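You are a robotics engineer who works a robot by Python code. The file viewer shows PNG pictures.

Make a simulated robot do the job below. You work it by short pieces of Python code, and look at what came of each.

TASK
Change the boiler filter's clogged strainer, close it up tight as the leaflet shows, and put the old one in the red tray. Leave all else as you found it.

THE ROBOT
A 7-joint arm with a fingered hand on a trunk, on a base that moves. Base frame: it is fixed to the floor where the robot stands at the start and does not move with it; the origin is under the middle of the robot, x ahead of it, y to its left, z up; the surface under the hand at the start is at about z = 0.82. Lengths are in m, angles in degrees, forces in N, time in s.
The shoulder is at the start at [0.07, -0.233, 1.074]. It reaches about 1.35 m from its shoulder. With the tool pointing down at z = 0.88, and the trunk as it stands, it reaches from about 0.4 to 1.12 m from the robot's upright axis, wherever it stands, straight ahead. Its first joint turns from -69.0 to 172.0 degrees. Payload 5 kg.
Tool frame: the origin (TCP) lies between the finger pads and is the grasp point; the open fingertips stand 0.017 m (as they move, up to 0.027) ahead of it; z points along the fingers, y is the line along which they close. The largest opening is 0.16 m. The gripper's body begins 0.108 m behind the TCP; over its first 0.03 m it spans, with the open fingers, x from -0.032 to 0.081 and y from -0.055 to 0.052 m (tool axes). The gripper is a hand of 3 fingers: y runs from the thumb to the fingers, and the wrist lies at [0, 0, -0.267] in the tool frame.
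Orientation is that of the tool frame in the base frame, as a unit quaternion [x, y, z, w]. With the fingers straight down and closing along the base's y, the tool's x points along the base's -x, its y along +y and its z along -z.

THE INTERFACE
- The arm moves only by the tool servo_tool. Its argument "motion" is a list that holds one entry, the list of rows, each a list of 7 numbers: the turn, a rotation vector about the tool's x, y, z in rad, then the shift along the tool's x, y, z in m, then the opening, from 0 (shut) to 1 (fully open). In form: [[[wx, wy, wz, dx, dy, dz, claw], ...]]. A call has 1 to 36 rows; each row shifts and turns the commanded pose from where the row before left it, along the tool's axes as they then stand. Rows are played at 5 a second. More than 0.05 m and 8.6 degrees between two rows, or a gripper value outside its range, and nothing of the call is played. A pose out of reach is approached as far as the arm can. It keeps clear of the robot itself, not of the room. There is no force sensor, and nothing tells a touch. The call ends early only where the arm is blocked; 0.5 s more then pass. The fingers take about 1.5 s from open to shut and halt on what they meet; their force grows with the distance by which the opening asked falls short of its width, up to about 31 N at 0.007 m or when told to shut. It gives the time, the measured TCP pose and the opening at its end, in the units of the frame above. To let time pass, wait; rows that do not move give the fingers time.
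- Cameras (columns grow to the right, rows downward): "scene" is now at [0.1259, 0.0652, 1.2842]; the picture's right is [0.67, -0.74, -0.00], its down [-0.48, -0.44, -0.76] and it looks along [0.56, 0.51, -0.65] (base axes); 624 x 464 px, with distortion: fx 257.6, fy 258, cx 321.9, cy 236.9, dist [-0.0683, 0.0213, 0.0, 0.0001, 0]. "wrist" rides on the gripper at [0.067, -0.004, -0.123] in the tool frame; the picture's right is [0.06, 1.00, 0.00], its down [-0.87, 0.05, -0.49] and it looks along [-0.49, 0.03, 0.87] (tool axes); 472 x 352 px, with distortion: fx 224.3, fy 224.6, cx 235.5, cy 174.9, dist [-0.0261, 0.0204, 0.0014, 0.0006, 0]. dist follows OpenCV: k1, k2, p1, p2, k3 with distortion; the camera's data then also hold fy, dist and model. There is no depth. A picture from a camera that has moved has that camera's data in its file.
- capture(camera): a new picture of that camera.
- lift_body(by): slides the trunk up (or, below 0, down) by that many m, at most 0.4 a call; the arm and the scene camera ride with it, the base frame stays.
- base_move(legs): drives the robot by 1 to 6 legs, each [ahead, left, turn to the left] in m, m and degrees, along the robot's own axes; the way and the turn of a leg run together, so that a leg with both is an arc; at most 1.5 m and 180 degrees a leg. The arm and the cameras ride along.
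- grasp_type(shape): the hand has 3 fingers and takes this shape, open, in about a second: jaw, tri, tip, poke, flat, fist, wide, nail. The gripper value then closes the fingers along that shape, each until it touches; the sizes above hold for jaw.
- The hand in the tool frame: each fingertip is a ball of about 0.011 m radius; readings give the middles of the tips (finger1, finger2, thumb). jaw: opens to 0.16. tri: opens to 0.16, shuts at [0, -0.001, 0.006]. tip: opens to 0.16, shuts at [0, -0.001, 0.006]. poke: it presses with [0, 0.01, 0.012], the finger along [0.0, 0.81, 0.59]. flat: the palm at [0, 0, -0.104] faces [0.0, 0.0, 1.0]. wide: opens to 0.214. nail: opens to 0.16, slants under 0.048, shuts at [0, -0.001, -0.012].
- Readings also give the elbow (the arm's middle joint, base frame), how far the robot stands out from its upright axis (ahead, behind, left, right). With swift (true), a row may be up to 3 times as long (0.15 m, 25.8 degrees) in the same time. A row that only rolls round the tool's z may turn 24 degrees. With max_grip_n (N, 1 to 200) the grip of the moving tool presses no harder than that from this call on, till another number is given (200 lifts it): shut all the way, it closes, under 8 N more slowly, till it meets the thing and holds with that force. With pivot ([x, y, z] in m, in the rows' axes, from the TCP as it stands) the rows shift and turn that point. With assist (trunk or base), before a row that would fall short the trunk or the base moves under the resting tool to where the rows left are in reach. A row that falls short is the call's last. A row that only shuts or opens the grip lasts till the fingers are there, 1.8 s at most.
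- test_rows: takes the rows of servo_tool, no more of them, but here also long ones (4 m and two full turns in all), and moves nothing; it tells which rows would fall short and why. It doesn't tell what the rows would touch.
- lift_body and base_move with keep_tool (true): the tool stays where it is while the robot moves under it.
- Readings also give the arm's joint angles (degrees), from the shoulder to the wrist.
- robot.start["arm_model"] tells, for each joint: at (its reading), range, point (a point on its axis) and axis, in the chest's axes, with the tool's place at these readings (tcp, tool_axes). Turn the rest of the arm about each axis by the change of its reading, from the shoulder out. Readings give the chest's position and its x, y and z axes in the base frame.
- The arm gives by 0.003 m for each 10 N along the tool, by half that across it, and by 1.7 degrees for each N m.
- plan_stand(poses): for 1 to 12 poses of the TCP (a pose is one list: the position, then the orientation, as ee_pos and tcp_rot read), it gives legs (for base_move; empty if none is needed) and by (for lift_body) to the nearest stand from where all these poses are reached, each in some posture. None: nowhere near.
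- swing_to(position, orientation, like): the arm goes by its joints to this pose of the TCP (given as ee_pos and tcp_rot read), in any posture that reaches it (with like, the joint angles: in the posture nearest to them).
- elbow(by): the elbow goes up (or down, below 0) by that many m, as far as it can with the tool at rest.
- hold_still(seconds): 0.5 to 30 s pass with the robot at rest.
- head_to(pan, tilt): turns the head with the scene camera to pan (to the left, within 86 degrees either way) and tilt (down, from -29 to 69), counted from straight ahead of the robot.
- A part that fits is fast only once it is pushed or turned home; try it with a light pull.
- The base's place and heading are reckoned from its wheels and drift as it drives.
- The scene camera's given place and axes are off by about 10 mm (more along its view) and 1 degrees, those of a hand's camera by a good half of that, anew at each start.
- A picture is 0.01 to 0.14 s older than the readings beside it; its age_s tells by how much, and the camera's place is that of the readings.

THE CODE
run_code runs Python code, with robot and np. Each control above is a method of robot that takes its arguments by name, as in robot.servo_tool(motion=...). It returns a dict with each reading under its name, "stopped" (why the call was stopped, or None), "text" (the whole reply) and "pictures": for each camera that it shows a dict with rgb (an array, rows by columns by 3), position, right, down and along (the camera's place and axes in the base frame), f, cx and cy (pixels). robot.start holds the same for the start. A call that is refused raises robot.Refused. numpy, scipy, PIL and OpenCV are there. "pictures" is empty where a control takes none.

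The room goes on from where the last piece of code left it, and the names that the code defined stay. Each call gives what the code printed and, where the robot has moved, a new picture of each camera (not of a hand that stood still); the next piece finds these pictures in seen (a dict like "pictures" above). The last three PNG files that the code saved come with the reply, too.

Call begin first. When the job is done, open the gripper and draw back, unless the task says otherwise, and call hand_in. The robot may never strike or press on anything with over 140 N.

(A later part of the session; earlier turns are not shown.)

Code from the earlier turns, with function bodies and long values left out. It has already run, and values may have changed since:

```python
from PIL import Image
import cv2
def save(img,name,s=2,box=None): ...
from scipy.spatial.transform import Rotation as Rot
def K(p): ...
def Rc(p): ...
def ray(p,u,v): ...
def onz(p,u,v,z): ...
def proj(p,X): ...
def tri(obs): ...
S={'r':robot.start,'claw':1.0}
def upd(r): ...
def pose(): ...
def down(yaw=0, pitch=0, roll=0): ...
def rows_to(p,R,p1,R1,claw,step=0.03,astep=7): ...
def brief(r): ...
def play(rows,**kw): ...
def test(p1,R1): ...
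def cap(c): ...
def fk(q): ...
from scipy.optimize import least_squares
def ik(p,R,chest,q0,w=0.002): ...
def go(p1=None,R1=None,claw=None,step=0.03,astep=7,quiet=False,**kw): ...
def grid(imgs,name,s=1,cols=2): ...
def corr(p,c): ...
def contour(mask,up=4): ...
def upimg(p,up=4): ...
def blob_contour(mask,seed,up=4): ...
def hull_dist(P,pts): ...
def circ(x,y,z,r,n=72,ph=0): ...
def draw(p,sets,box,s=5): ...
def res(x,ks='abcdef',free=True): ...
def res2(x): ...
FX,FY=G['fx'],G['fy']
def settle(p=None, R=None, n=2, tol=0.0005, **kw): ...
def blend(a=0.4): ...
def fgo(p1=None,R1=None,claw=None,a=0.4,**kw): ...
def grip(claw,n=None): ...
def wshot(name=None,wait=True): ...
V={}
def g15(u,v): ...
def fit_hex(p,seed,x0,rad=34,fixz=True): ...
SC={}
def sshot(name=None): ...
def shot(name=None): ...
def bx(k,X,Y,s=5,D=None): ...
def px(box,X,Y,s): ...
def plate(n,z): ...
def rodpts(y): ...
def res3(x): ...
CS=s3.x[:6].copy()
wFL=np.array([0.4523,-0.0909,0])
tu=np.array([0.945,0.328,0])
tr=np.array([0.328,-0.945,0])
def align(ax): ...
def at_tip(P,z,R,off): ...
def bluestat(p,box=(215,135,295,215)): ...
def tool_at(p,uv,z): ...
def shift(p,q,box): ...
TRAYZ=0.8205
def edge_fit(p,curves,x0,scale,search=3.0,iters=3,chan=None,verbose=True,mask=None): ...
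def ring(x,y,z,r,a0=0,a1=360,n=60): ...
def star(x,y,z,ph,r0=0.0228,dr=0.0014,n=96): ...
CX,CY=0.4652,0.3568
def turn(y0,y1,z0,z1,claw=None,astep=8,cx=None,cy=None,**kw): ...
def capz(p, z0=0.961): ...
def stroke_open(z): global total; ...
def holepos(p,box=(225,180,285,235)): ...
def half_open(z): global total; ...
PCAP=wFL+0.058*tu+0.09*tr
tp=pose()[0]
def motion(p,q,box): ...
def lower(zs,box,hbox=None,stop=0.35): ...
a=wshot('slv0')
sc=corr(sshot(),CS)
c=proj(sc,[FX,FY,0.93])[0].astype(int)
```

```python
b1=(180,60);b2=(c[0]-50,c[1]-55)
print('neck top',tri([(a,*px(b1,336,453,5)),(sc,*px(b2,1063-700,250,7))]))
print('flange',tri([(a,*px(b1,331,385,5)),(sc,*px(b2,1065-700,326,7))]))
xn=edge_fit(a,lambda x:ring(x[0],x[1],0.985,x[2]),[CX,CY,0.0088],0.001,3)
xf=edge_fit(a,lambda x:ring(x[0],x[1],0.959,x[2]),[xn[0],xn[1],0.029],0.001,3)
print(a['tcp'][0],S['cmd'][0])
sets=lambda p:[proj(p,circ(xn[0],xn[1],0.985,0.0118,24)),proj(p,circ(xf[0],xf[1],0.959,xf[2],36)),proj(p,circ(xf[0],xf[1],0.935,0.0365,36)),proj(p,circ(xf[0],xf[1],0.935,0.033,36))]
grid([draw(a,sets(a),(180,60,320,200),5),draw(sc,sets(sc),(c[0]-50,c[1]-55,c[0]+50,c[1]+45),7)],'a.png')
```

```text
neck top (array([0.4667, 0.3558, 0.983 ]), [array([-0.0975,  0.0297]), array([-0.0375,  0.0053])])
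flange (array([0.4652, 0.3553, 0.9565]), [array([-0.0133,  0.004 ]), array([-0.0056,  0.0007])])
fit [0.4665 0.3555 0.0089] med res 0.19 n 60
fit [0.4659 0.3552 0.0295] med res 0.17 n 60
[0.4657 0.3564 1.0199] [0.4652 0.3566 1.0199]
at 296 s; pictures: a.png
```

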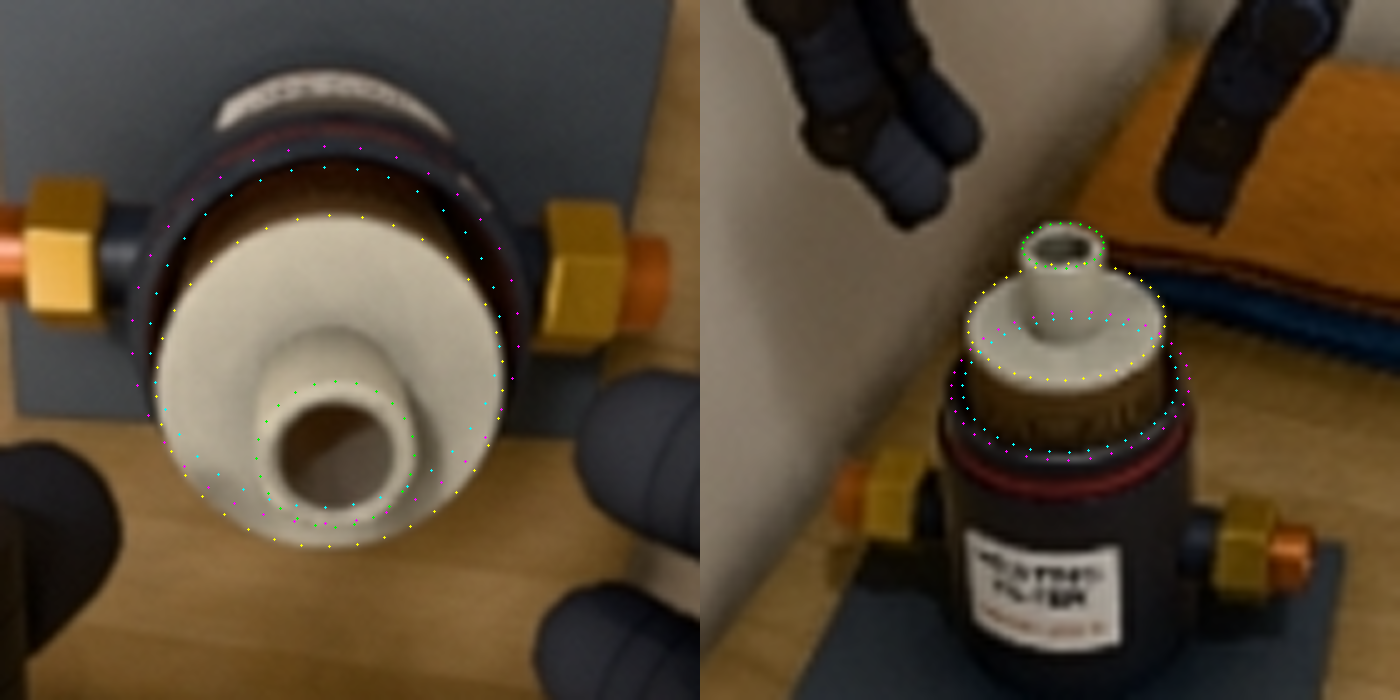

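```python
S['cmd']=(a['tcp'][0].copy(),S['cmd'][1])
Rg=down(25);pg=np.array([0.4662,0.3555,0.9805])-Rg.apply([0,0.002,0])
go(pg+[0,0,0.02],Rg,0.28)
go(pg,step=0.01)
a0=wshot('slv1')
grip(0.0,12)
a1=wshot('slv2');sc=sshot()
go(pg+[0,0,0.03],step=0.005)
a2=wshot('slv3');sc2=sshot();print(S['r']['fingertips'])
grid([draw(a1,[],(170,90,330,250),4),draw(a2,[],(170,90,330,250),4),draw(sc,[],(265,205,345,285),8),draw(sc2,[],(265,195,345,275),8)],'a.png')
```

```text
t 296.4 pos [0.468  0.3529 0.9995] ypr [25.   0.1  0. ] gap 0.046 J [138.0, -12.0, -99.3, 99.6, -59.5, 42.3, 94.4] elb [0.4388, -0.0827, 1.4731] stop None
   err mm [ 1.  -0.8 -1. ] deg [-0.02  0.11 -0.04]
t 297.3 pos [0.4664 0.3536 0.9785] ypr [25.   0.1  0. ] gap 0.0458 J [136.5, -12.3, -99.7, 100.6, -59.1, 40.3, 95.3] elb [0.4481, -0.0765, 1.4591] stop None
   err mm [-0.6 -0.1 -2. ] deg [-0.02  0.11 -0.04]
t 299.6 pos [0.467  0.3522 0.9797] ypr [25.   0.1  0.1] gap 0.0309 J [136.4, -12.2, -99.6, 100.5, -59.1, 40.3, 95.3] elb [0.4486, -0.0774, 1.461] stop None
   tips [[0.0152, 0.0248, 0.0058], [-0.0151, 0.027, 0.0067], [0.0005, -0.0234, 0.0041]]
t 301.7 pos [0.4682 0.3556 1.0088] ypr [25.   0.1  0. ] gap 0.0308 J [138.2, -11.9, -98.7, 98.8, -60.5, 43.0, 93.6] elb [0.4362, -0.0807, 1.4773] stop None
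   err mm [ 1.2  1.9 -1.7] deg [-0.02  0.11 -0.04]
[[0.0152, 0.0248, 0.0058], [-0.0149, 0.0261, 0.0054], [0.0005, -0.0234, 0.0041]]
at 302 s; pictures: scene, wrist, a.png
```

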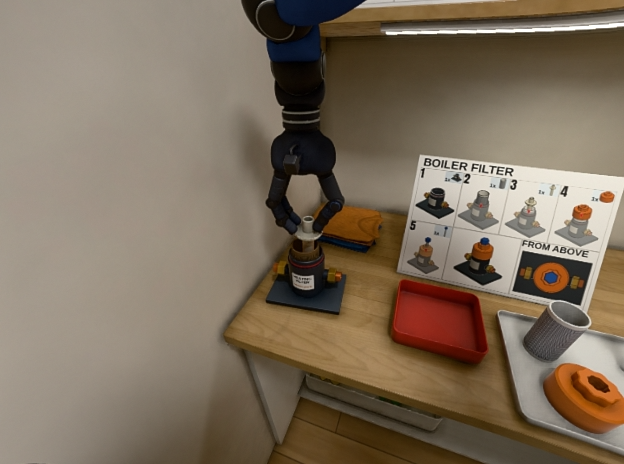

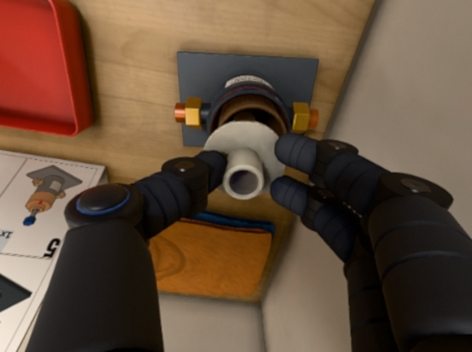

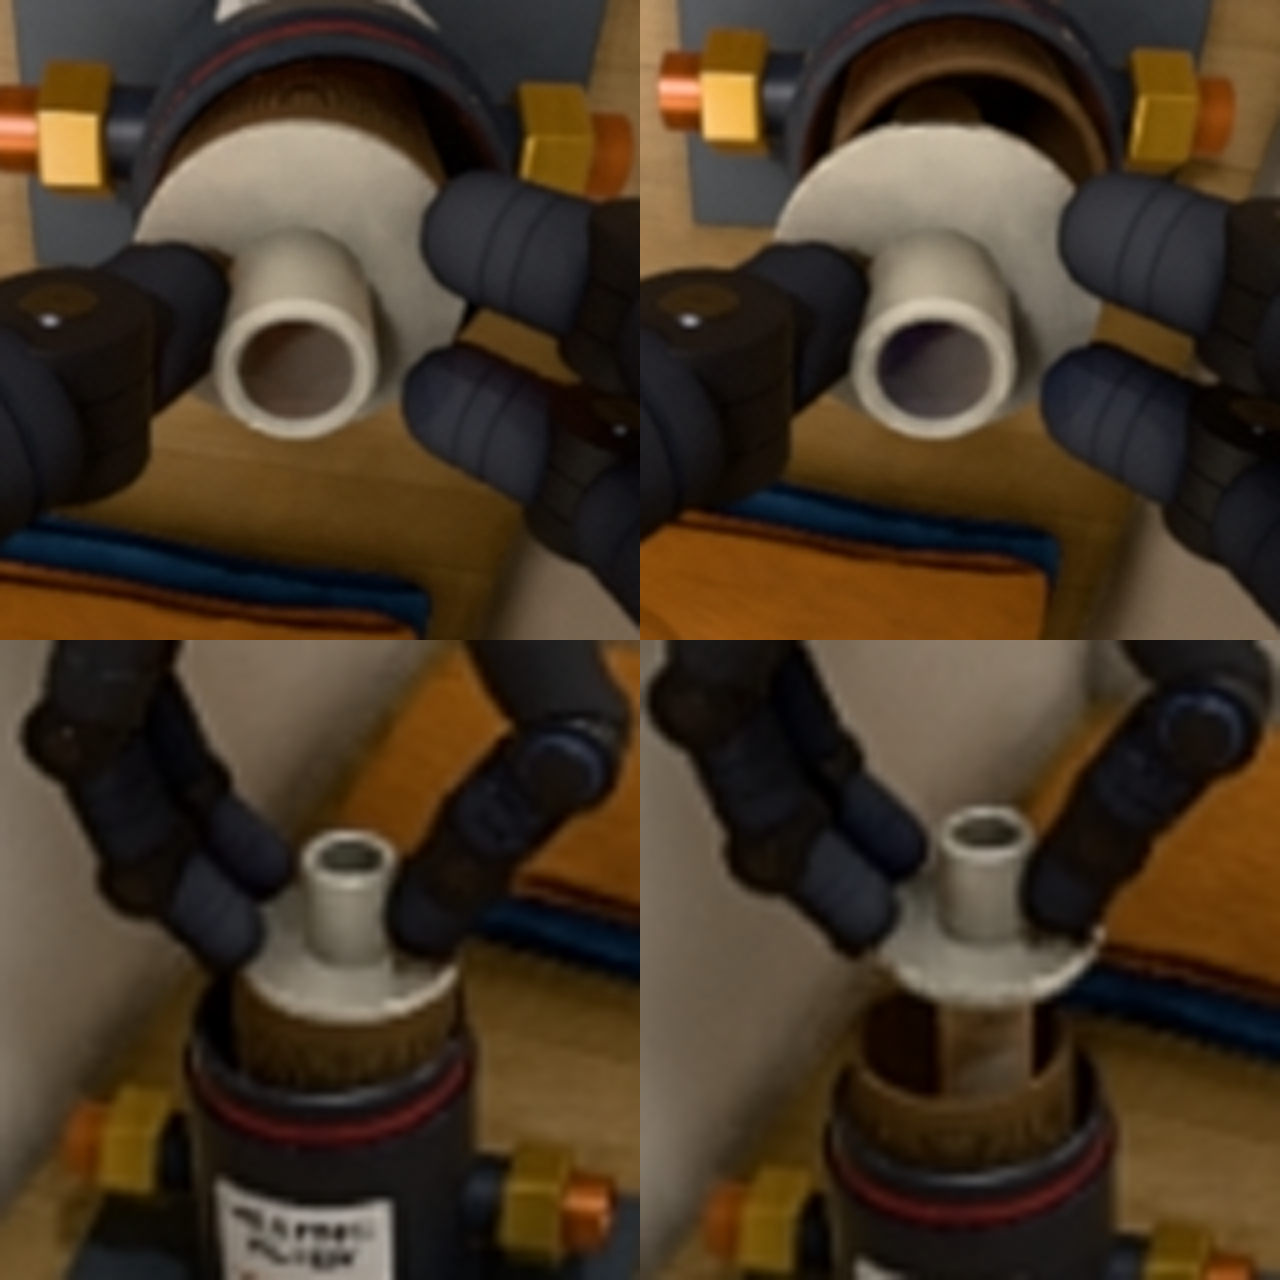

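```python
xn2=edge_fit(a2,lambda x:ring(x[0],x[1],a2['tcp'][0][2]+0.0045,x[2]),list((a2['tcp'][0]+Rg.apply([-0.002,-0.002,0]))[:2])+[0.0088],0.001,4)
nt=a2['tcp'][1].inv().apply(np.r_[xn2[:2],a2['tcp'][0][2]+0.0045]-a2['tcp'][0]);print('neck in tool',nt)
pb=pg+Rg.apply([0,0.003,0])
go(pb+[0,0,0.01],step=0.005)
go(pb+[0,0,0.0005],step=0.003)
grip(0.28)
go(pg+[0,0,0.0045],step=0.003)
a=wshot('slv4')
xn=edge_fit(a,lambda x:ring(x[0],x[1],0.984,x[2]),[0.466,0.3555,0.0088],0.001,4)
print(a['tcp'][1].inv().apply(np.r_[xn[:2],0.984]-a['tcp'][0]))
sc=sshot()
grid([draw(a,[proj(a,ring(xn[0],xn[1],0.984,xn[2])[0])],(170,90,330,250),4),draw(sc,[],(265,205,345,285),8)],'a.png')
```

```text
fit [0.471  0.3539 0.0106] med res 0.47 n 50
neck in tool [-0.0018 -0.0028 -0.0045]
t 303.7 pos [0.4657 0.3566 0.9892] ypr [25.   0.1 -0.1] gap 0.0307 J [137.4, -12.5, -99.4, 99.7, -59.2, 41.5, 94.9] elb [0.4401, -0.0754, 1.4657] stop None
   err mm [-0.1  0.2 -1.3] deg [-0.14  0.09 -0.04]
t 304.6 pos [0.4656 0.3559 0.984 ] ypr [25.   0.  -0.1] gap 0.0311 J [137.0, -12.7, -99.6, 99.9, -59.3, 40.9, 95.1] elb [0.4413, -0.0722, 1.4646] stop None
   err mm [-0.2 -0.5  3. ] deg [-0.11 -0.02 -0.04]
t 306.0 pos [0.4659 0.3554 0.9808] ypr [25.   0.1  0. ] gap 0.0453 J [136.7, -12.7, -99.6, 100.2, -59.1, 40.5, 95.3] elb [0.4464, -0.0726, 1.4606] stop None
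   tips [[0.0155, 0.0323, 0.0064], [-0.0153, 0.0331, 0.0073], [-0.0003, -0.0365, 0.0055]]
t 306.7 pos [0.4679 0.3542 0.9844] ypr [25.2  0.1  0. ] gap 0.0459 J [136.8, -12.3, -99.6, 100.2, -59.2, 40.7, 95.0] elb [0.4433, -0.0767, 1.4659] stop None
   err mm [ 0.9  0.5 -0.6] deg [-0.02  0.11  0.18]
fit [0.4669 0.3578 0.0099] med res 0.52 n 30
[-0.0007  0.0037  0.0003]
at 307 s; pictures: scene, wrist, a.png
```

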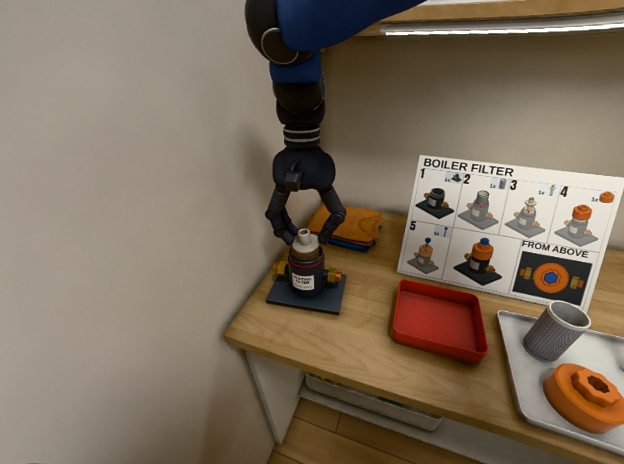

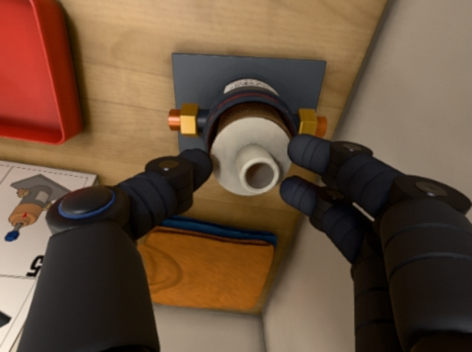

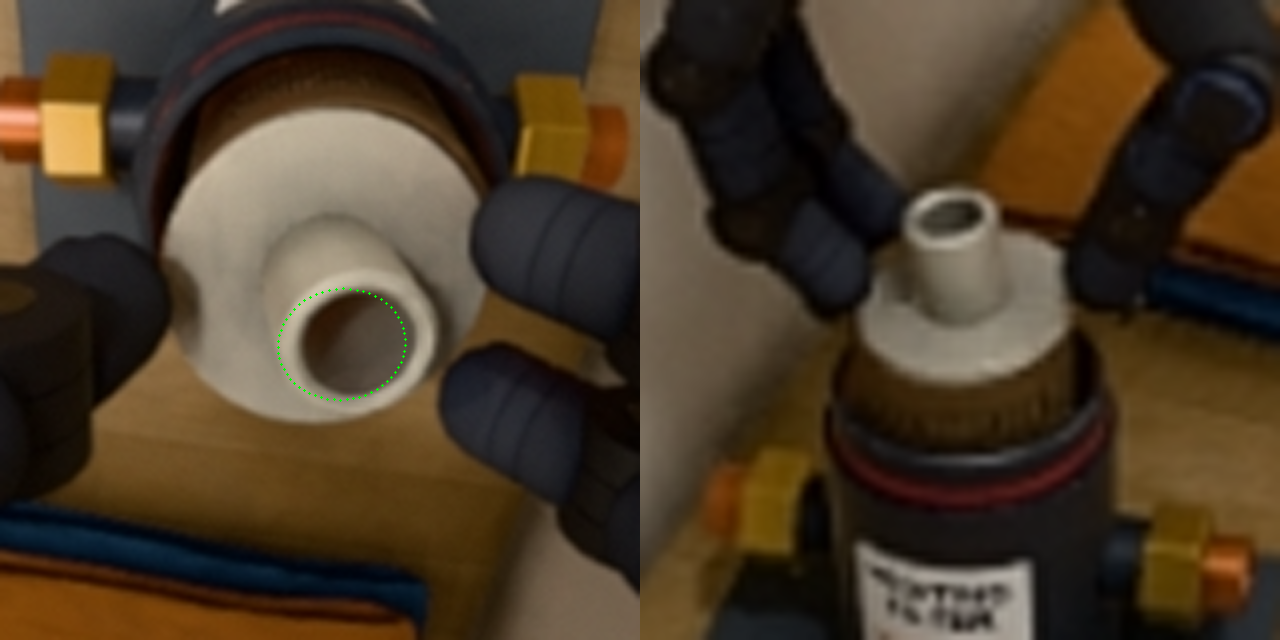

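```python
scc=corr(sc,CS)
b1=(170,90);b2=(265,205)
T1=tri([(a,*px(b1,357,343,4)),(scc,*px(b2,951-640,215,8))]);print(T1)
def tring(c,ax,r,a0=0,a1=360,n=60):
    ax=np.array(ax,float);ax/=np.linalg.norm(ax);e1=np.cross([0,1.,0],ax);e1/=np.linalg.norm(e1);e2=np.cross(ax,e1)
    t=np.radians(np.linspace(a0,a1,n,endpoint=False));f=lambda t:np.array(c)+r*(np.outer(np.cos(t),e1)+np.outer(np.sin(t),e2));return f(t),f(t+0.01)
T2=tri([(a,*px(b1,325,266,4)),(scc,*px(b2,964-640,302,8))]);print(T2)
d=T1[0]-T2[0];print(d,np.degrees(Rg.inv().apply(d)[:2]/np.linalg.norm(d)))
ax=d/np.linalg.norm(d)
sets=lambda p:[proj(p,tring(T1[0],ax,0.0118,n=24)[0]),proj(p,tring(T2[0],ax,0.0293)[0])]
grid([draw(a,sets(a),(170,90,330,250),4),draw(scc,sets(scc),(265,205,345,285),8)],'a.png')
```

```text
(array([0.4647, 0.3592, 0.9852]), [array([ 0.0167, -0.0045]), array([ 0.0052, -0.0006])])
(array([0.465, 0.356, 0.959]), [array([ 0.7631, -0.2289]), array([ 0.2686, -0.0373])])
[-0.0003  0.0032  0.0262] [-2.3688  6.54  ]
at 307 s; pictures: a.png
```

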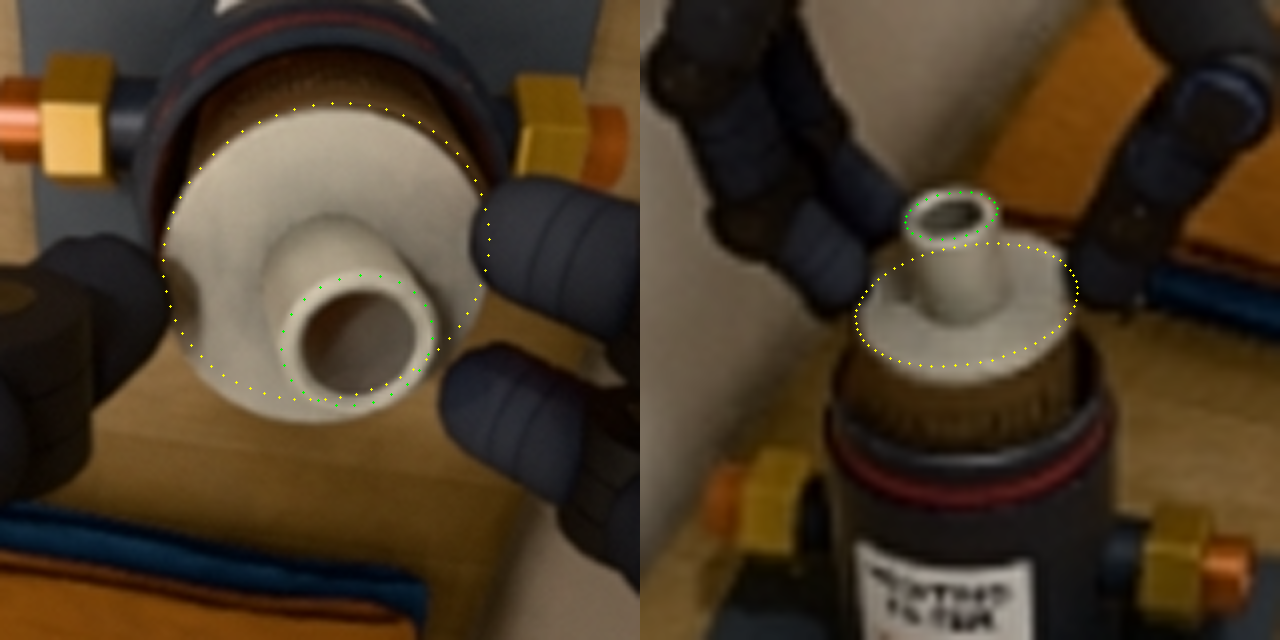

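```python
def curve_d(p,P,pts):
    uv=proj(p,P);d=np.linalg.norm(pts[:,None]-uv[None],axis=2);j=d.argmin(1)
    t=uv[(j+1)%len(uv)]-uv[j-1];t/=np.linalg.norm(t,axis=1)[:,None];e=pts-uv[j];return e[:,0]*t[:,1]-e[:,1]*t[:,0]
P=lambda b,s,L,ox=0:np.array([px(b,X-ox,Y,s) for X,Y in L])
wf=P(b1,4,[(335,108),(162,265),(310,422),(420,135),(480,205),(220,150),(190,355),(245,408)])
wn=P(b1,4,[(303,345),(416,340),(360,291),(357,395)])
sf=P(b2,8,[(858,310),(960,383),(1073,295),(890,360),(1040,355),(1030,232),(1060,250)],640)
sn=P(b2,8,[(903,218),(999,212),(950,186)],640)
def f(x):
    ax=np.array([x[3],x[4],1]);ax/=np.linalg.norm(ax);F=x[:3];N=F+ax*0.0262
    return np.r_[curve_d(a,tring(F-ax*0.0005,ax,0.0293,n=200)[0],wf),curve_d(a,tring(N,ax,0.0088,n=200)[0],wn),curve_d(scc,tring(F-ax*0.001,ax,0.0296,n=200)[0],sf),curve_d(scc,tring(N,ax,0.012,n=200)[0],sn)]
s=least_squares(f,[0.465,0.356,0.959,0,0.1],x_scale=[.001]*3+[.03]*2);print(s.x,s.fun.round(1))
ax=np.array([s.x[3],s.x[4],1]);ax/=np.linalg.norm(ax);F=s.x[:3];N=F+ax*0.0262;print(N,np.degrees(Rg.inv().apply(ax)[:2]))
sets=lambda p:[proj(p,tring(N,ax,0.0118,n=24)[0]),proj(p,tring(F,ax,0.0293)[0])]
grid([draw(a,sets(a),(170,90,330,250),4),draw(scc,sets(scc),(265,205,345,285),8)],'a.png')
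```

```text
[ 0.4666  0.3569  0.9607 -0.1087  0.0728] [-0.7 -0.2 -0.6  0.3 -0.3 -1.   0.8 -0.7  0.4 -0.2  0.8 -0.6  0.1 -1.7
  0.6 -0.1 -1.4  0.   0.4 -0.  -0.5  0.1]
[0.4637 0.3588 0.9867] [3.8522 6.3571]
at 307 s; pictures: a.png
```

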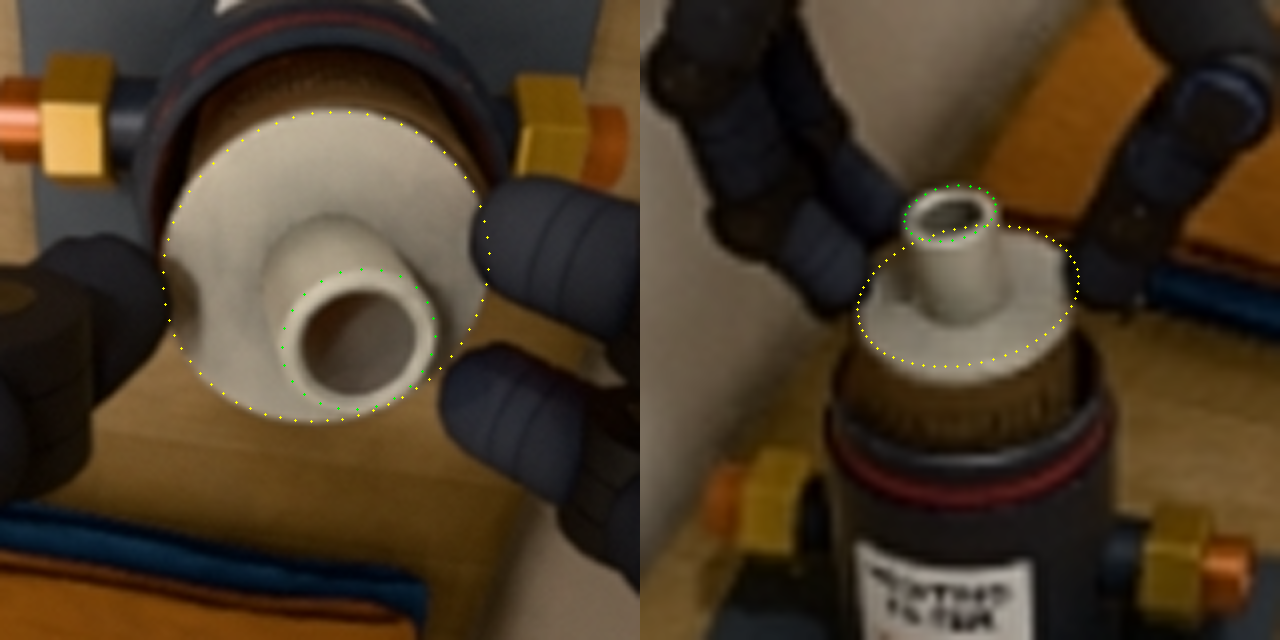

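```python
S['cmd']=(a['tcp'][0].copy(),S['cmd'][1])
axh=np.array([0,0,1.])+0.65*(ax/ax[2]-[0,0,1]);axh/=np.linalg.norm(axh)
c_=np.cross([0,0,1.],axh);Rt=Rot.from_rotvec(c_)*Rg
pt=N-ax*0.0005-Rt.apply([0,0.002,0])
go(S['cmd'][0]+[0,0,0.008],step=0.005,quiet=True)
go(pt+axh*0.006,Rt,astep=2)
go(pt,step=0.003)
grip(0.0,12)
a1=wshot('slv5');sc=sshot()
go(pt+axh*0.02,step=0.005)
a2=wshot('slv6');sc2=sshot();print(S['r']['fingertips'])
grid([draw(a1,[],(170,90,330,250),4),draw(a2,[],(170,90,330,250),4),draw(sc,[],(265,205,345,285),8),draw(sc2,[],(265,195,345,275),8)],'a.png')
```

```text
t 309.1 pos [0.4641 0.356  0.992 ] ypr [25.  -2.4 -3.9] gap 0.0459 J [139.8, -14.5, -99.4, 99.7, -61.4, 40.6, 94.9] elb [0.4181, -0.0559, 1.4801] stop None
   err mm [-0.1 -1.2 -0.3] deg [ 0.15  0.18 -0.04]
t 310.6 pos [0.4628 0.356  0.9856] ypr [25.2 -2.4 -4.1] gap 0.0459 J [139.4, -14.6, -99.5, 100.1, -61.3, 40.0, 95.2] elb [0.4225, -0.0569, 1.4766] stop None
   err mm [-1.8 -0.9 -0.7] deg [0.03 0.16 0.09]
t 312.8 pos [0.4628 0.3561 0.9854] ypr [25.2 -2.4 -4.1] gap 0.0134 J [139.3, -14.6, -99.5, 100.1, -61.3, 40.0, 95.2] elb [0.4225, -0.0569, 1.4766] stop None
   tips [[0.0149, 0.0153, 0.0056], [-0.0151, 0.0157, 0.007], [0.0, -0.0189, 0.0041]]
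t 314.6 pos [0.4632 0.3561 1.0079] ypr [25.1 -2.4 -4.1] gap 0.0134 J [141.2, -14.3, -99.2, 99.0, -61.3, 42.2, 94.4] elb [0.4085, -0.0584, 1.4881] stop None
   err mm [-0.  -1.8  1.6] deg [ 0.04  0.16 -0.02]
[[0.0153, 0.0139, 0.0055], [-0.0151, 0.0157, 0.007], [0.0, -0.0189, 0.0041]]
at 315 s; pictures: scene, wrist, a.png
```

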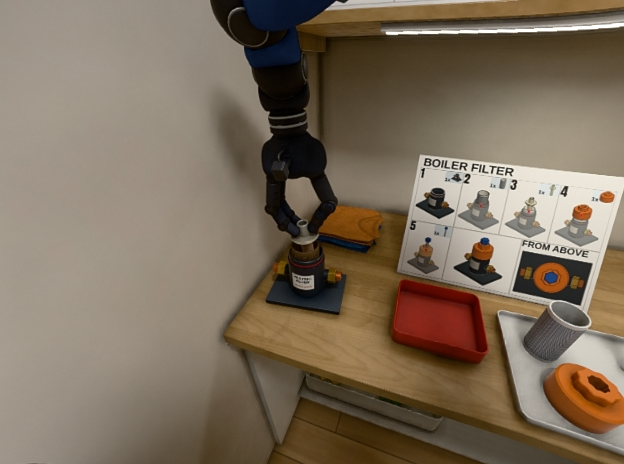

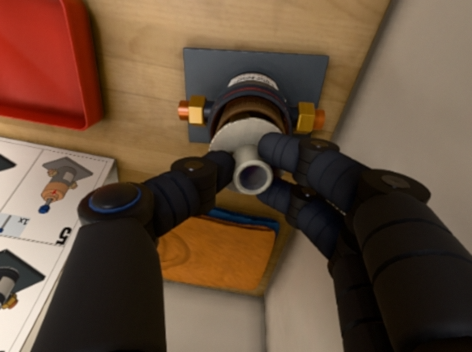

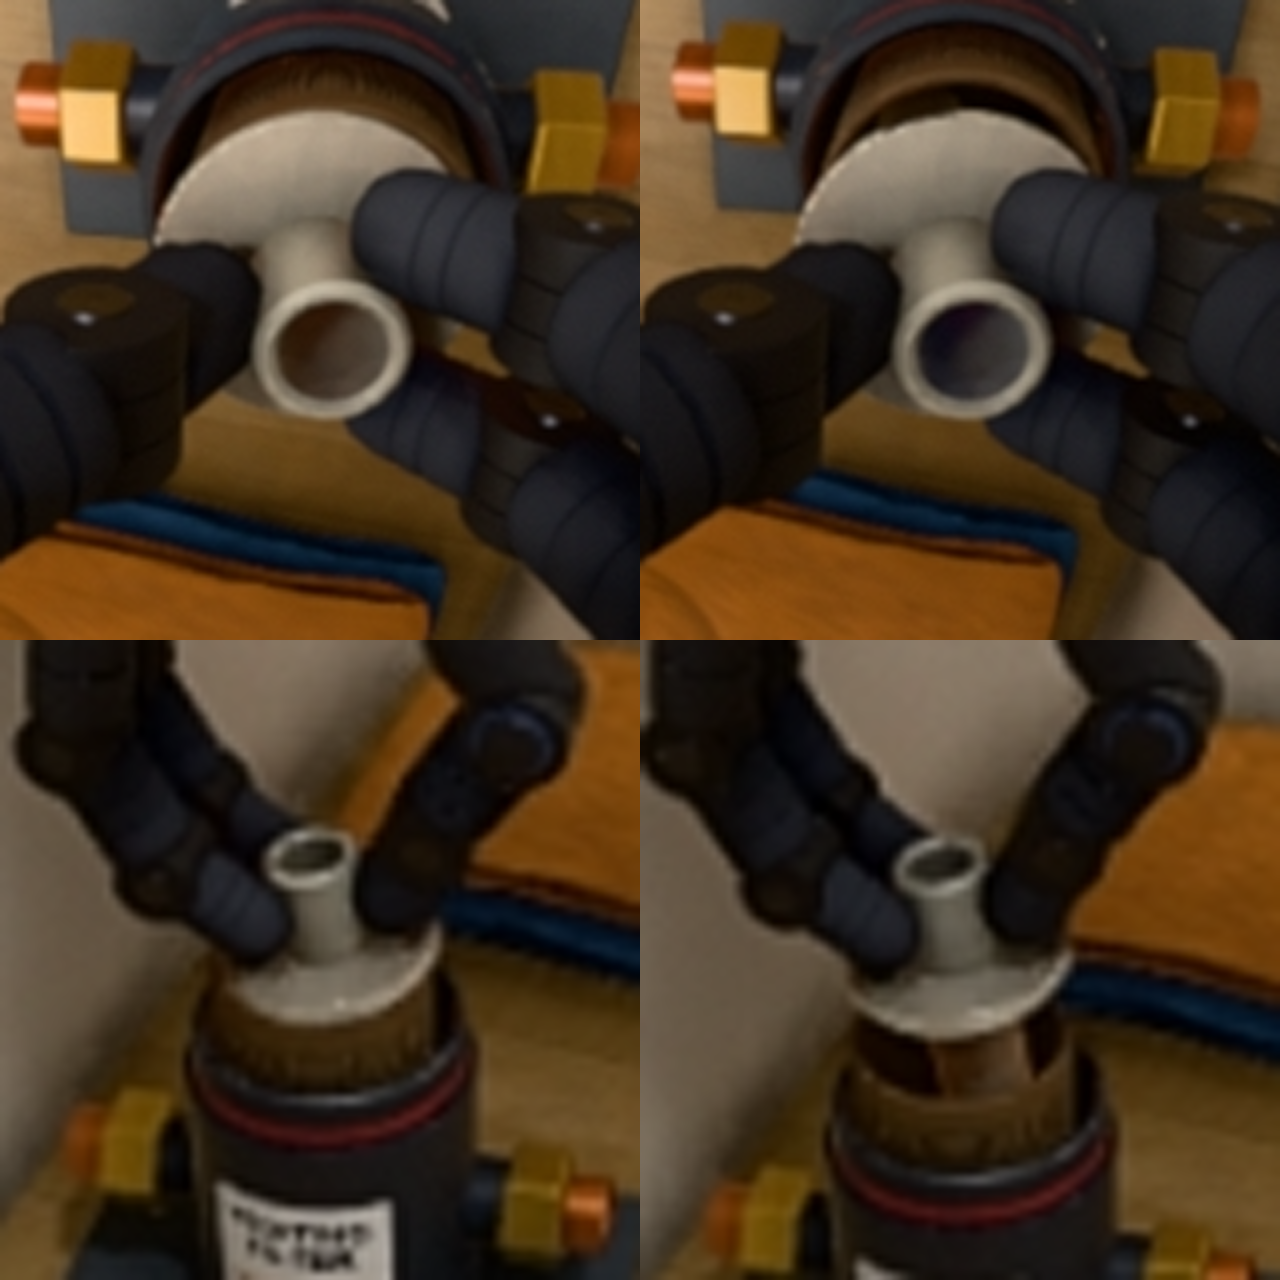

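```python
go([0.4650,0.3565,1.012],down(25),astep=1.5)
s1_=sshot()
go([0.4650,0.3565,1.07],step=0.01);s2_=sshot()
go([0.4650,0.3565,1.135],step=0.01);upd(robot.hold_still(seconds=0.5));s3_=sshot('G');a=wshot('slv7')
grid([draw(s,[],(260,140,350,300),5) for s in (s1_,s2_,s3_)],'a.png',1,3)
```

```text
t 316.3 pos [0.4647 0.3548 1.0122] ypr [25.2 -0.1 -0. ] gap 0.0134 J [138.7, -11.8, -98.6, 99.1, -60.1, 43.2, 94.1] elb [0.435, -0.0807, 1.4777] stop None
   err mm [-0.3 -1.7  0.2] deg [ 0.02 -0.11  0.18]
t 317.9 pos [0.4637 0.3562 1.0704] ypr [25.2 -0.1  0.1] gap 0.0134 J [142.7, -11.0, -97.5, 95.9, -62.0, 48.6, 91.1] elb [0.4052, -0.0864, 1.5035] stop None
   err mm [-1.3 -0.3  0.4] deg [ 0.14 -0.09  0.18]
t 319.6 pos [0.4629 0.3555 1.1361] ypr [25.2 -0.1 -0. ] gap 0.0134 J [147.6, -10.7, -97.6, 91.4, -64.2, 55.2, 86.6] elb [0.3652, -0.0944, 1.5329] stop None
   err mm [-2.1 -1.   1.1] deg [ 0.02 -0.11  0.18]
at 321 s; pictures: scene, wrist, a.png
```

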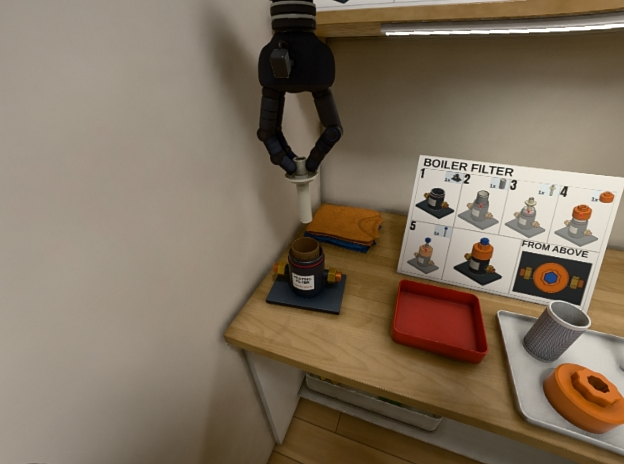

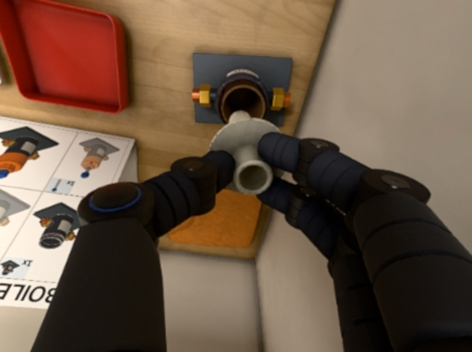

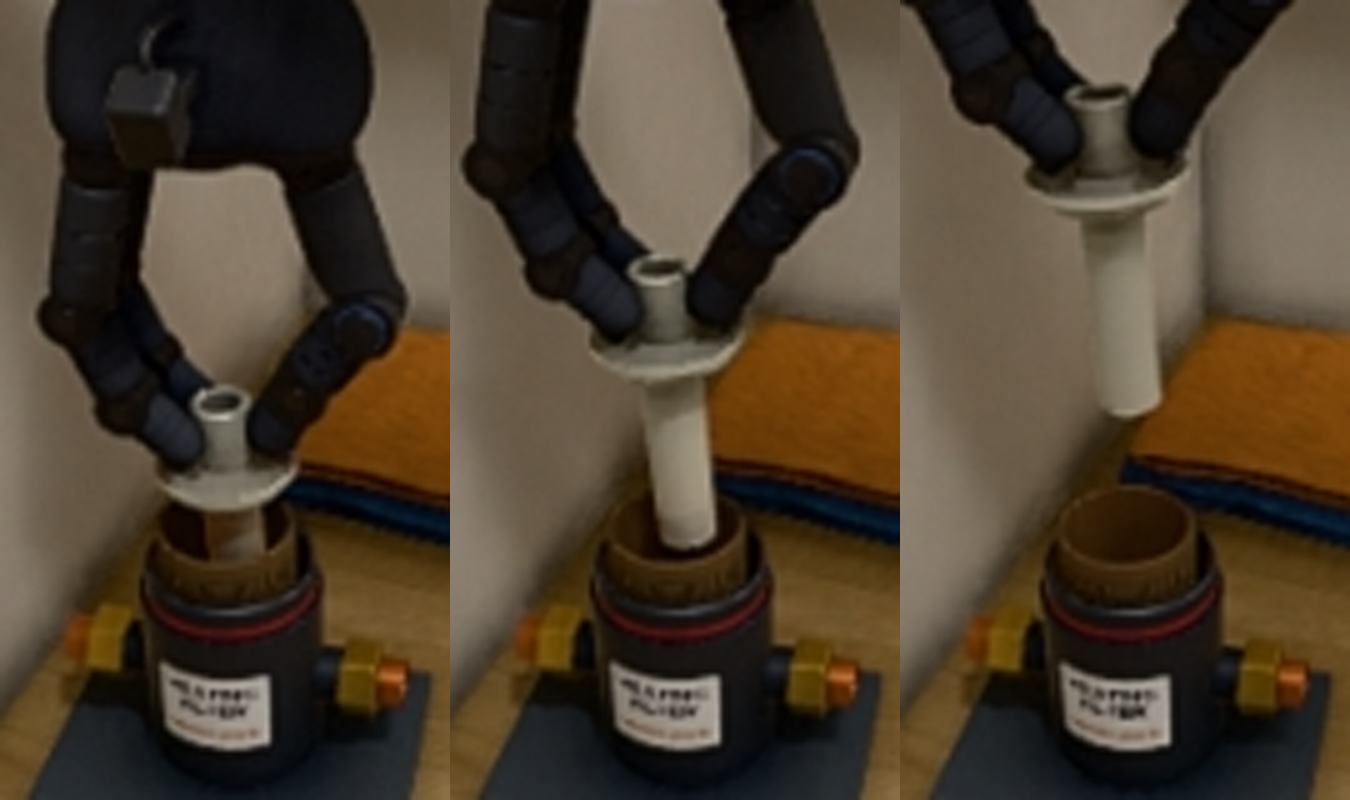

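```python
fgo([0.43,0.18,1.16],down(25))
robot.head_to(pan=15,tilt=20)
for n,(p_,yaw) in dict(H=([0.42,0.14,1.25],19),I=([0.42,0.14,1.25],109)).items():
    fgo(p_,down(yaw),astep=8);upd(robot.hold_still(seconds=0.5));sshot(n)
wshot('slv8')
ims=[]
for k in 'HI':
    p=SC[k];c=proj(corr(p,CS),p['tcp'][0]-[0,0,0.06])[0].astype(int)
    p['box']=(c[0]-50,c[1]-75,c[0]+50,c[1]+75);print(k,p['box'])
    ims.append(draw(p,[],p['box'],6))
ims.append(draw(V['slv8'],[],(200,80,300,230),6))
grid(ims,'a.png',1,3)
```

```text
t 322.5 pos [0.4298 0.1789 1.1596] ypr [25.2 -0.1  0.1] gap 0.0115 J [148.5, 7.7, -93.7, 111.6, -66.1, 54.5, 89.2] elb [0.3674, -0.2718, 1.5546] stop None
   err mm [-0.2 -1.1 -0.4] deg [ 0.14 -0.09  0.18]
t 325.7 pos [0.419  0.139  1.2496] ypr [18.9 -0.1  0.1] gap 0.0126 J [156.1, 11.0, -95.3, 107.2, -72.2, 63.5, 85.1] elb [0.3002, -0.3032, 1.586] stop None
   err mm [-1.  -1.  -0.4] deg [ 0.13 -0.09 -0.11]
t 329.8 pos [0.4178 0.1412 1.251 ] ypr [109.    0.4   0.3] gap 0.0136 J [159.6, 10.4, -99.9, 107.3, -66.3, 65.9, -3.5] elb [0.2725, -0.2954, 1.5973] stop None
   err mm [-2.2  1.2  1. ] deg [-0.44  0.17 -0.04]
H (np.int64(228), np.int64(177), np.int64(328), np.int64(327))
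I (np.int64(226), np.int64(176), np.int64(326), np.int64(326))
at 331 s; pictures: scene, wrist, a.png
```

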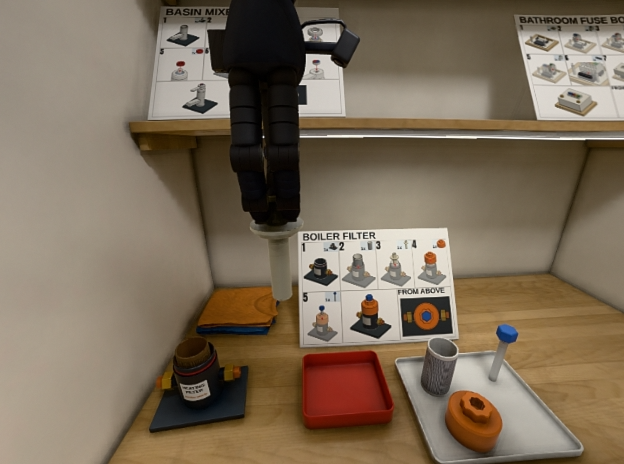

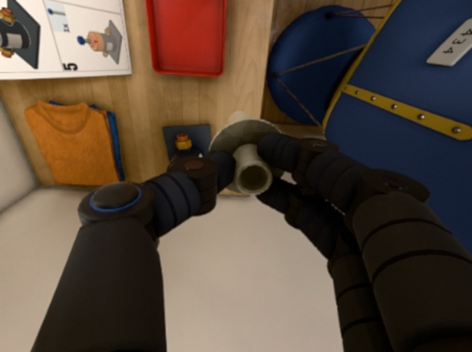

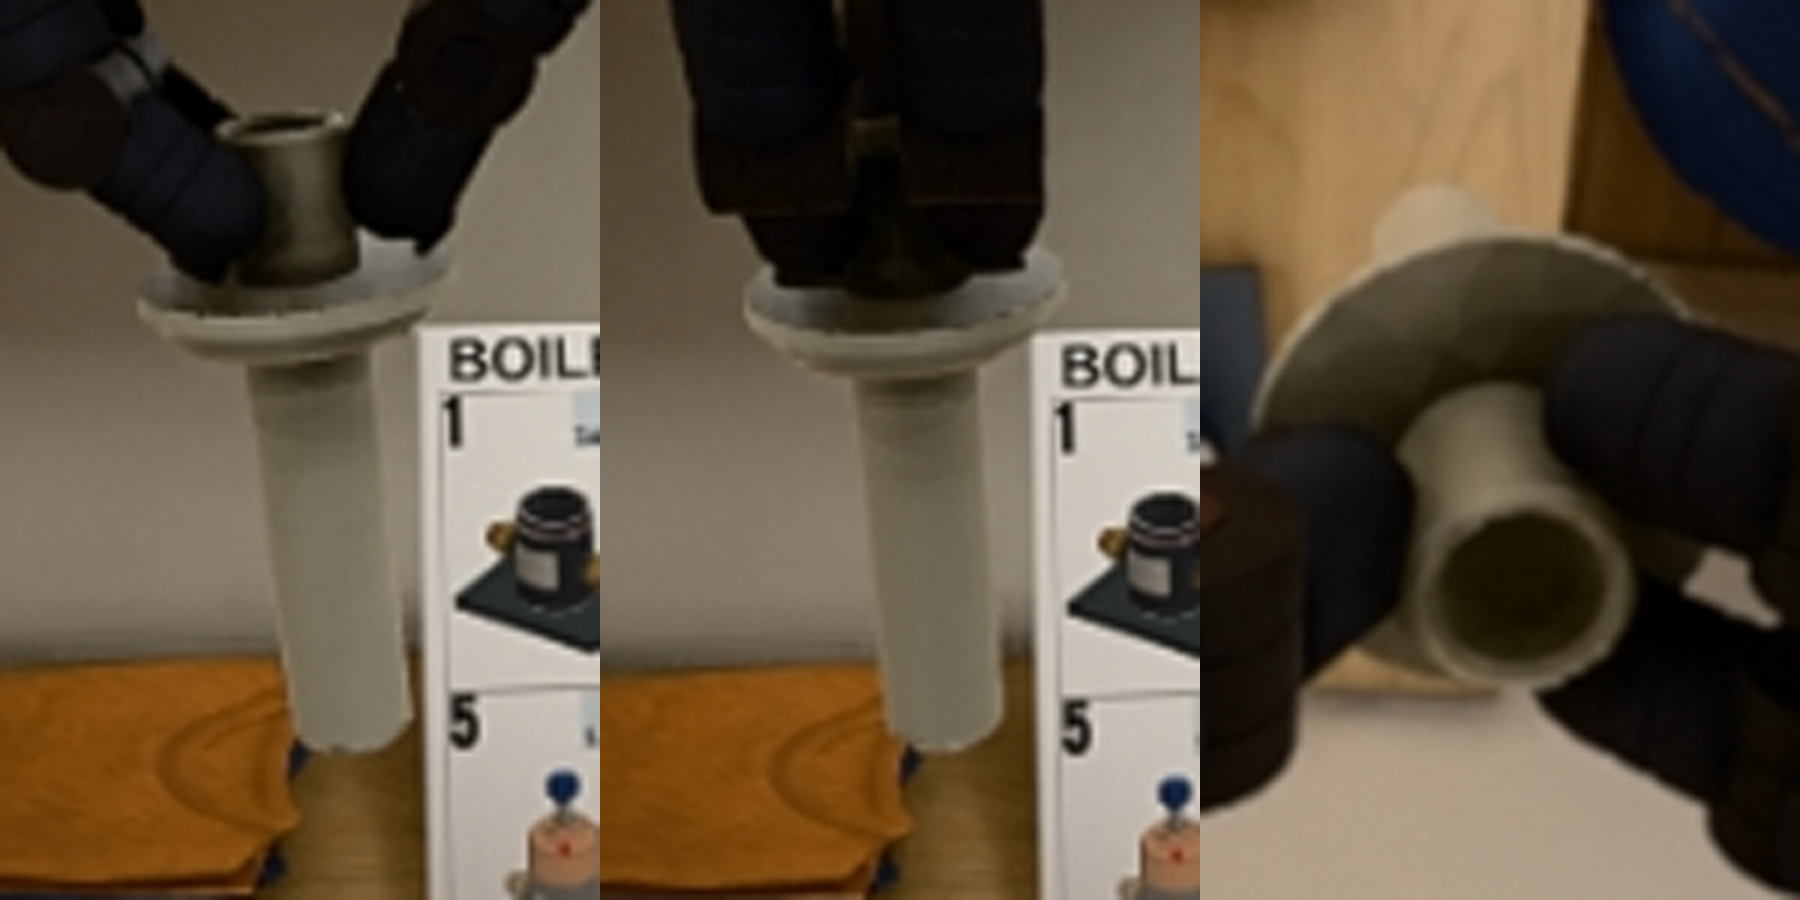

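```python
def fit_axis(items,x0):
    # items: (picture, fraction/len along axis from top, uv). x: top(3), tilt(2), then lengths
    def f(x):
        ax=np.array([x[3],x[4],1]);ax/=np.linalg.norm(ax);out=[]
        for p,k,uv,w in items:
            L=0 if k==0 else x[4+k];tp,tR=p['tcp'];out.append((proj(p,tp+tR.apply(x[:3]+ax*L))[0]-uv)*w)
        return np.concatenate(out)
    s=least_squares(f,x0,x_scale=0.01);print(s.x,s.fun.round(1));ax=np.array([s.x[3],s.x[4],1]);return s.x,ax/np.linalg.norm(ax)
H_=corr(SC['H'],CS);I_=corr(SC['I'],CS);bw=(200,80)
xs,axs=fit_axis([(H_,0,bx('H',283,126,6),1),(H_,1,bx('H',293,287,6),1),(H_,2,bx('H',352,730,6),1),(I_,1,bx('I',305,293,6),1),(I_,2,bx('I',345,730,6),1),
  (V['slv8'],0,px(bw,324,590,6),1),(V['slv8'],2,px(bw,238,248,6),1)],[0,0.002,0,0,0,0.026,0.125])
SLTOP=xs[:3];SLBOT=xs[:3]+axs*xs[6];print(SLBOT,np.degrees(axs[:2]))
PSL=wFL+0.052*tu+0.198*tr;print(PSL)
Rs=down(19)*align(axs)
fgo([0.46,0.05,1.15],down(19),astep=8)
robot.head_to(pan=-15,tilt=40)
fgo(at_tip(PSL-0.03*tu,0.96,Rs,SLBOT),Rs)
fgo(at_tip(PSL,0.90,Rs,SLBOT),Rs,step=0.02)
fgo(at_tip(PSL,0.835,Rs,SLBOT),Rs,step=0.015)
a=wshot('slv9');sc=corr(sshot(),CS)
tp,tR=sc['tcp'];bw_=tp+tR.apply(SLBOT);c=proj(sc,bw_)[0].astype(int)
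sets=lambda p:[proj(p,circ(*bw_,0.012,16)),proj(p,circ(*(tp+tR.apply(SLTOP)),0.012,16))]
grid([draw(a,sets(a),(195,90,305,210),6),draw(sc,sets(sc),(c[0]-55,c[1]-90,c[0]+55,c[1]+30),6)],'a.png')
```

```text
[ 0.0013  0.0022 -0.0035 -0.0025 -0.0504  0.0306  0.1266] [-2.1 -0.1 -0.3  0.5 -0.4  0.7 -0.5 -0.5 -0.9 -0.7 -1.3 -0.2 -0.1 -0.5]
[ 0.0009 -0.0042  0.1229] [-0.1443 -2.8861]
[ 0.5664 -0.261   0.    ]
t 333.8 pos [0.4588 0.0483 1.1503] ypr [19.1 -0.2 -0. ] gap 0.013 J [147.0, 20.2, -95.7, 119.8, -71.9, 52.6, 86.7] elb [0.3674, -0.3903, 1.5263] stop None
   err mm [-1.2 -1.7  0.3] deg [ 0.04 -0.23  0.11]
t 338.6 pos [ 0.5394 -0.275   1.0833] ypr [18.7  0.1  2.9] gap 0.0129 J [156.2, 47.0, -125.1, 125.0, -79.1, 45.5, 50.7] elb [0.2538, -0.623, 1.4345] stop None
   err mm [-0.5 -2.7  0.4] deg [ 0.05 -0.03 -0.34]
t 340.6 pos [ 0.5682 -0.2625  1.0241] ypr [18.8  0.1  2.9] gap 0.0129 J [149.9, 46.2, -125.7, 125.6, -74.5, 39.3, 53.9] elb [0.2945, -0.6175, 1.4184] stop None
   err mm [-0.  -0.   1.2] deg [ 0.05 -0.03 -0.23]
t 342.3 pos [ 0.5665 -0.2627  0.9579] ypr [19.1  0.1  2.9] gap 0.0129 J [145.6, 47.3, -127.6, 129.0, -70.5, 32.9, 56.5] elb [0.3171, -0.6265, 1.3933] stop None
   err mm [-1.7 -0.2 -0. ] deg [ 0.05 -0.04  0.11]
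at 343 s; pictures: scene, wrist, a.png
```

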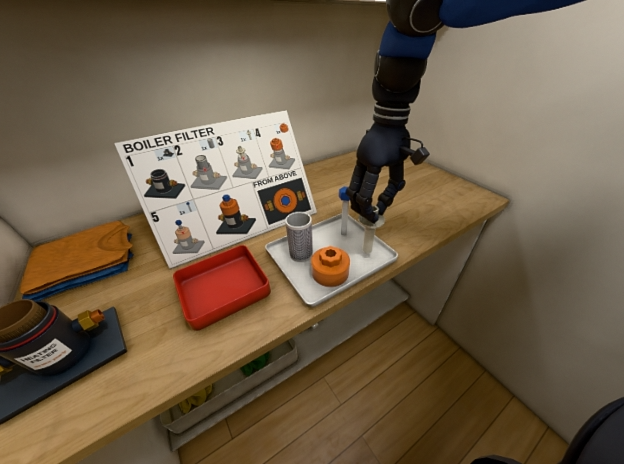

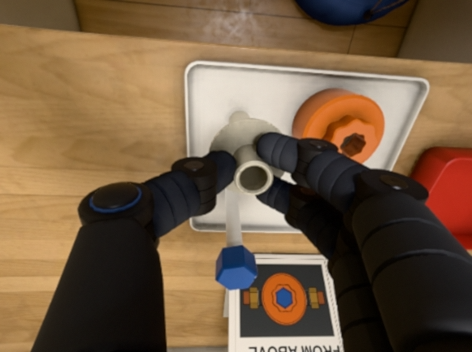

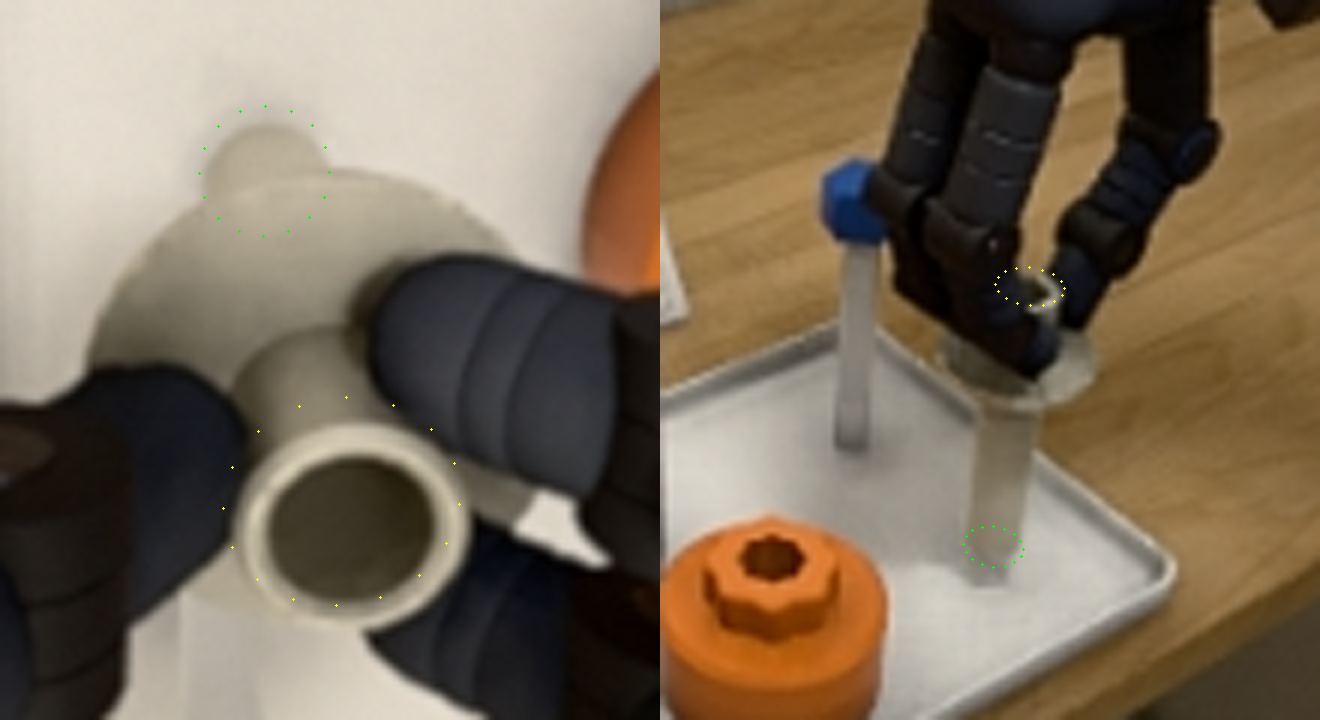

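```python
L=[]
for k,p in V.items():
    tp,tR=p['tcp'];o=tR.inv().apply(p['position']-tp);r_=(tR.inv()*Rot.from_matrix(Rc(p))).as_rotvec();L.append(np.r_[o,r_]);print(k,(o*1000).round(1),np.degrees(r_).round(2))
```

```text
r1 [  65.5  -12.1 -120.6] [-23.31 -21.94  84.29]
s1 [  67.2  -12.1 -121.8] [-23.32 -22.01  84.25]
s2 [  64.6  -12.4 -121.4] [-23.41 -21.87  84.04]
s3 [  66.5  -11.6 -121.7] [-23.46 -22.09  84.13]
s4 [  64.8  -13.6 -122. ] [-23.34 -22.1   84.07]
k [  65.6  -14.6 -122.3] [-23.28 -21.9   84.08]
rod0 [  65.9  -10.7 -122.4] [-23.21 -22.09  84.07]
rod1 [  66.3  -12.9 -121.1] [-23.25 -22.12  84.05]
rod2 [  66.   -12.1 -122.3] [-23.3  -22.03  84.09]
rod3 [  66.7  -12.  -122.6] [-23.26 -22.01  84.17]
rod4 [  66.5  -14.6 -121.4] [-23.33 -21.84  84.  ]
rodstand [  67.   -12.9 -122.1] [-23.22 -21.95  84.33]
rodstand2 [  65.8  -13.6 -121.9] [-23.23 -22.01  84.32]
cap0 [  66.1  -13.8 -121.4] [-23.33 -22.    84.29]
cap1 [  66.1  -14.5 -122.6] [-23.27 -21.78  84.24]
cap2 [  66.6  -14.6 -122.3] [-23.44 -21.95  84.15]
cap3 [  66.1  -14.3 -123.2] [-23.17 -21.97  84.08]
cap4 [  65.6  -11.7 -121.6] [-23.32 -22.03  84.08]
cap5 [  66.   -12.5 -120.5] [-23.28 -21.97  84.11]
capheld [  64.4  -12.8 -121.6] [-23.35 -22.01  84.16]
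capdown [  66.8  -13.4 -121.5] [-23.35 -21.96  84.14]
traytop [  66.   -12.3 -121.3] [-23.39 -22.04  84.15]
slv0 [  65.1  -13.6 -120.8] [-23.31 -21.98  84.09]
slv1 [  66.9  -13.5 -121.7] [-23.37 -22.12  84.07]
slv2 [  66.6  -11.  -120.9] [-23.32 -21.91  84.02]
slv3 [  68.8  -14.1 -123.1] [-23.44 -21.93  84.04]
slv4 [  67.1  -12.8 -121.1] [-23.37 -21.98  84.1 ]
slv5 [  66.   -13.7 -122.8] [-23.49 -21.99  84.12]
slv6 [  65.6  -11.6 -121.3] [-23.51 -22.09  84.23]
slv7 [  66.6  -12.6 -122.6] [-23.36 -22.02  84.23]
slv8 [  68.2  -12.1 -121.5] [-23.3  -21.97  84.28]
slv9 [  66.2  -11.6 -122.7] [-23.32 -21.95  84.27]
at 343 s; pictures: none, as the robot has not moved
```

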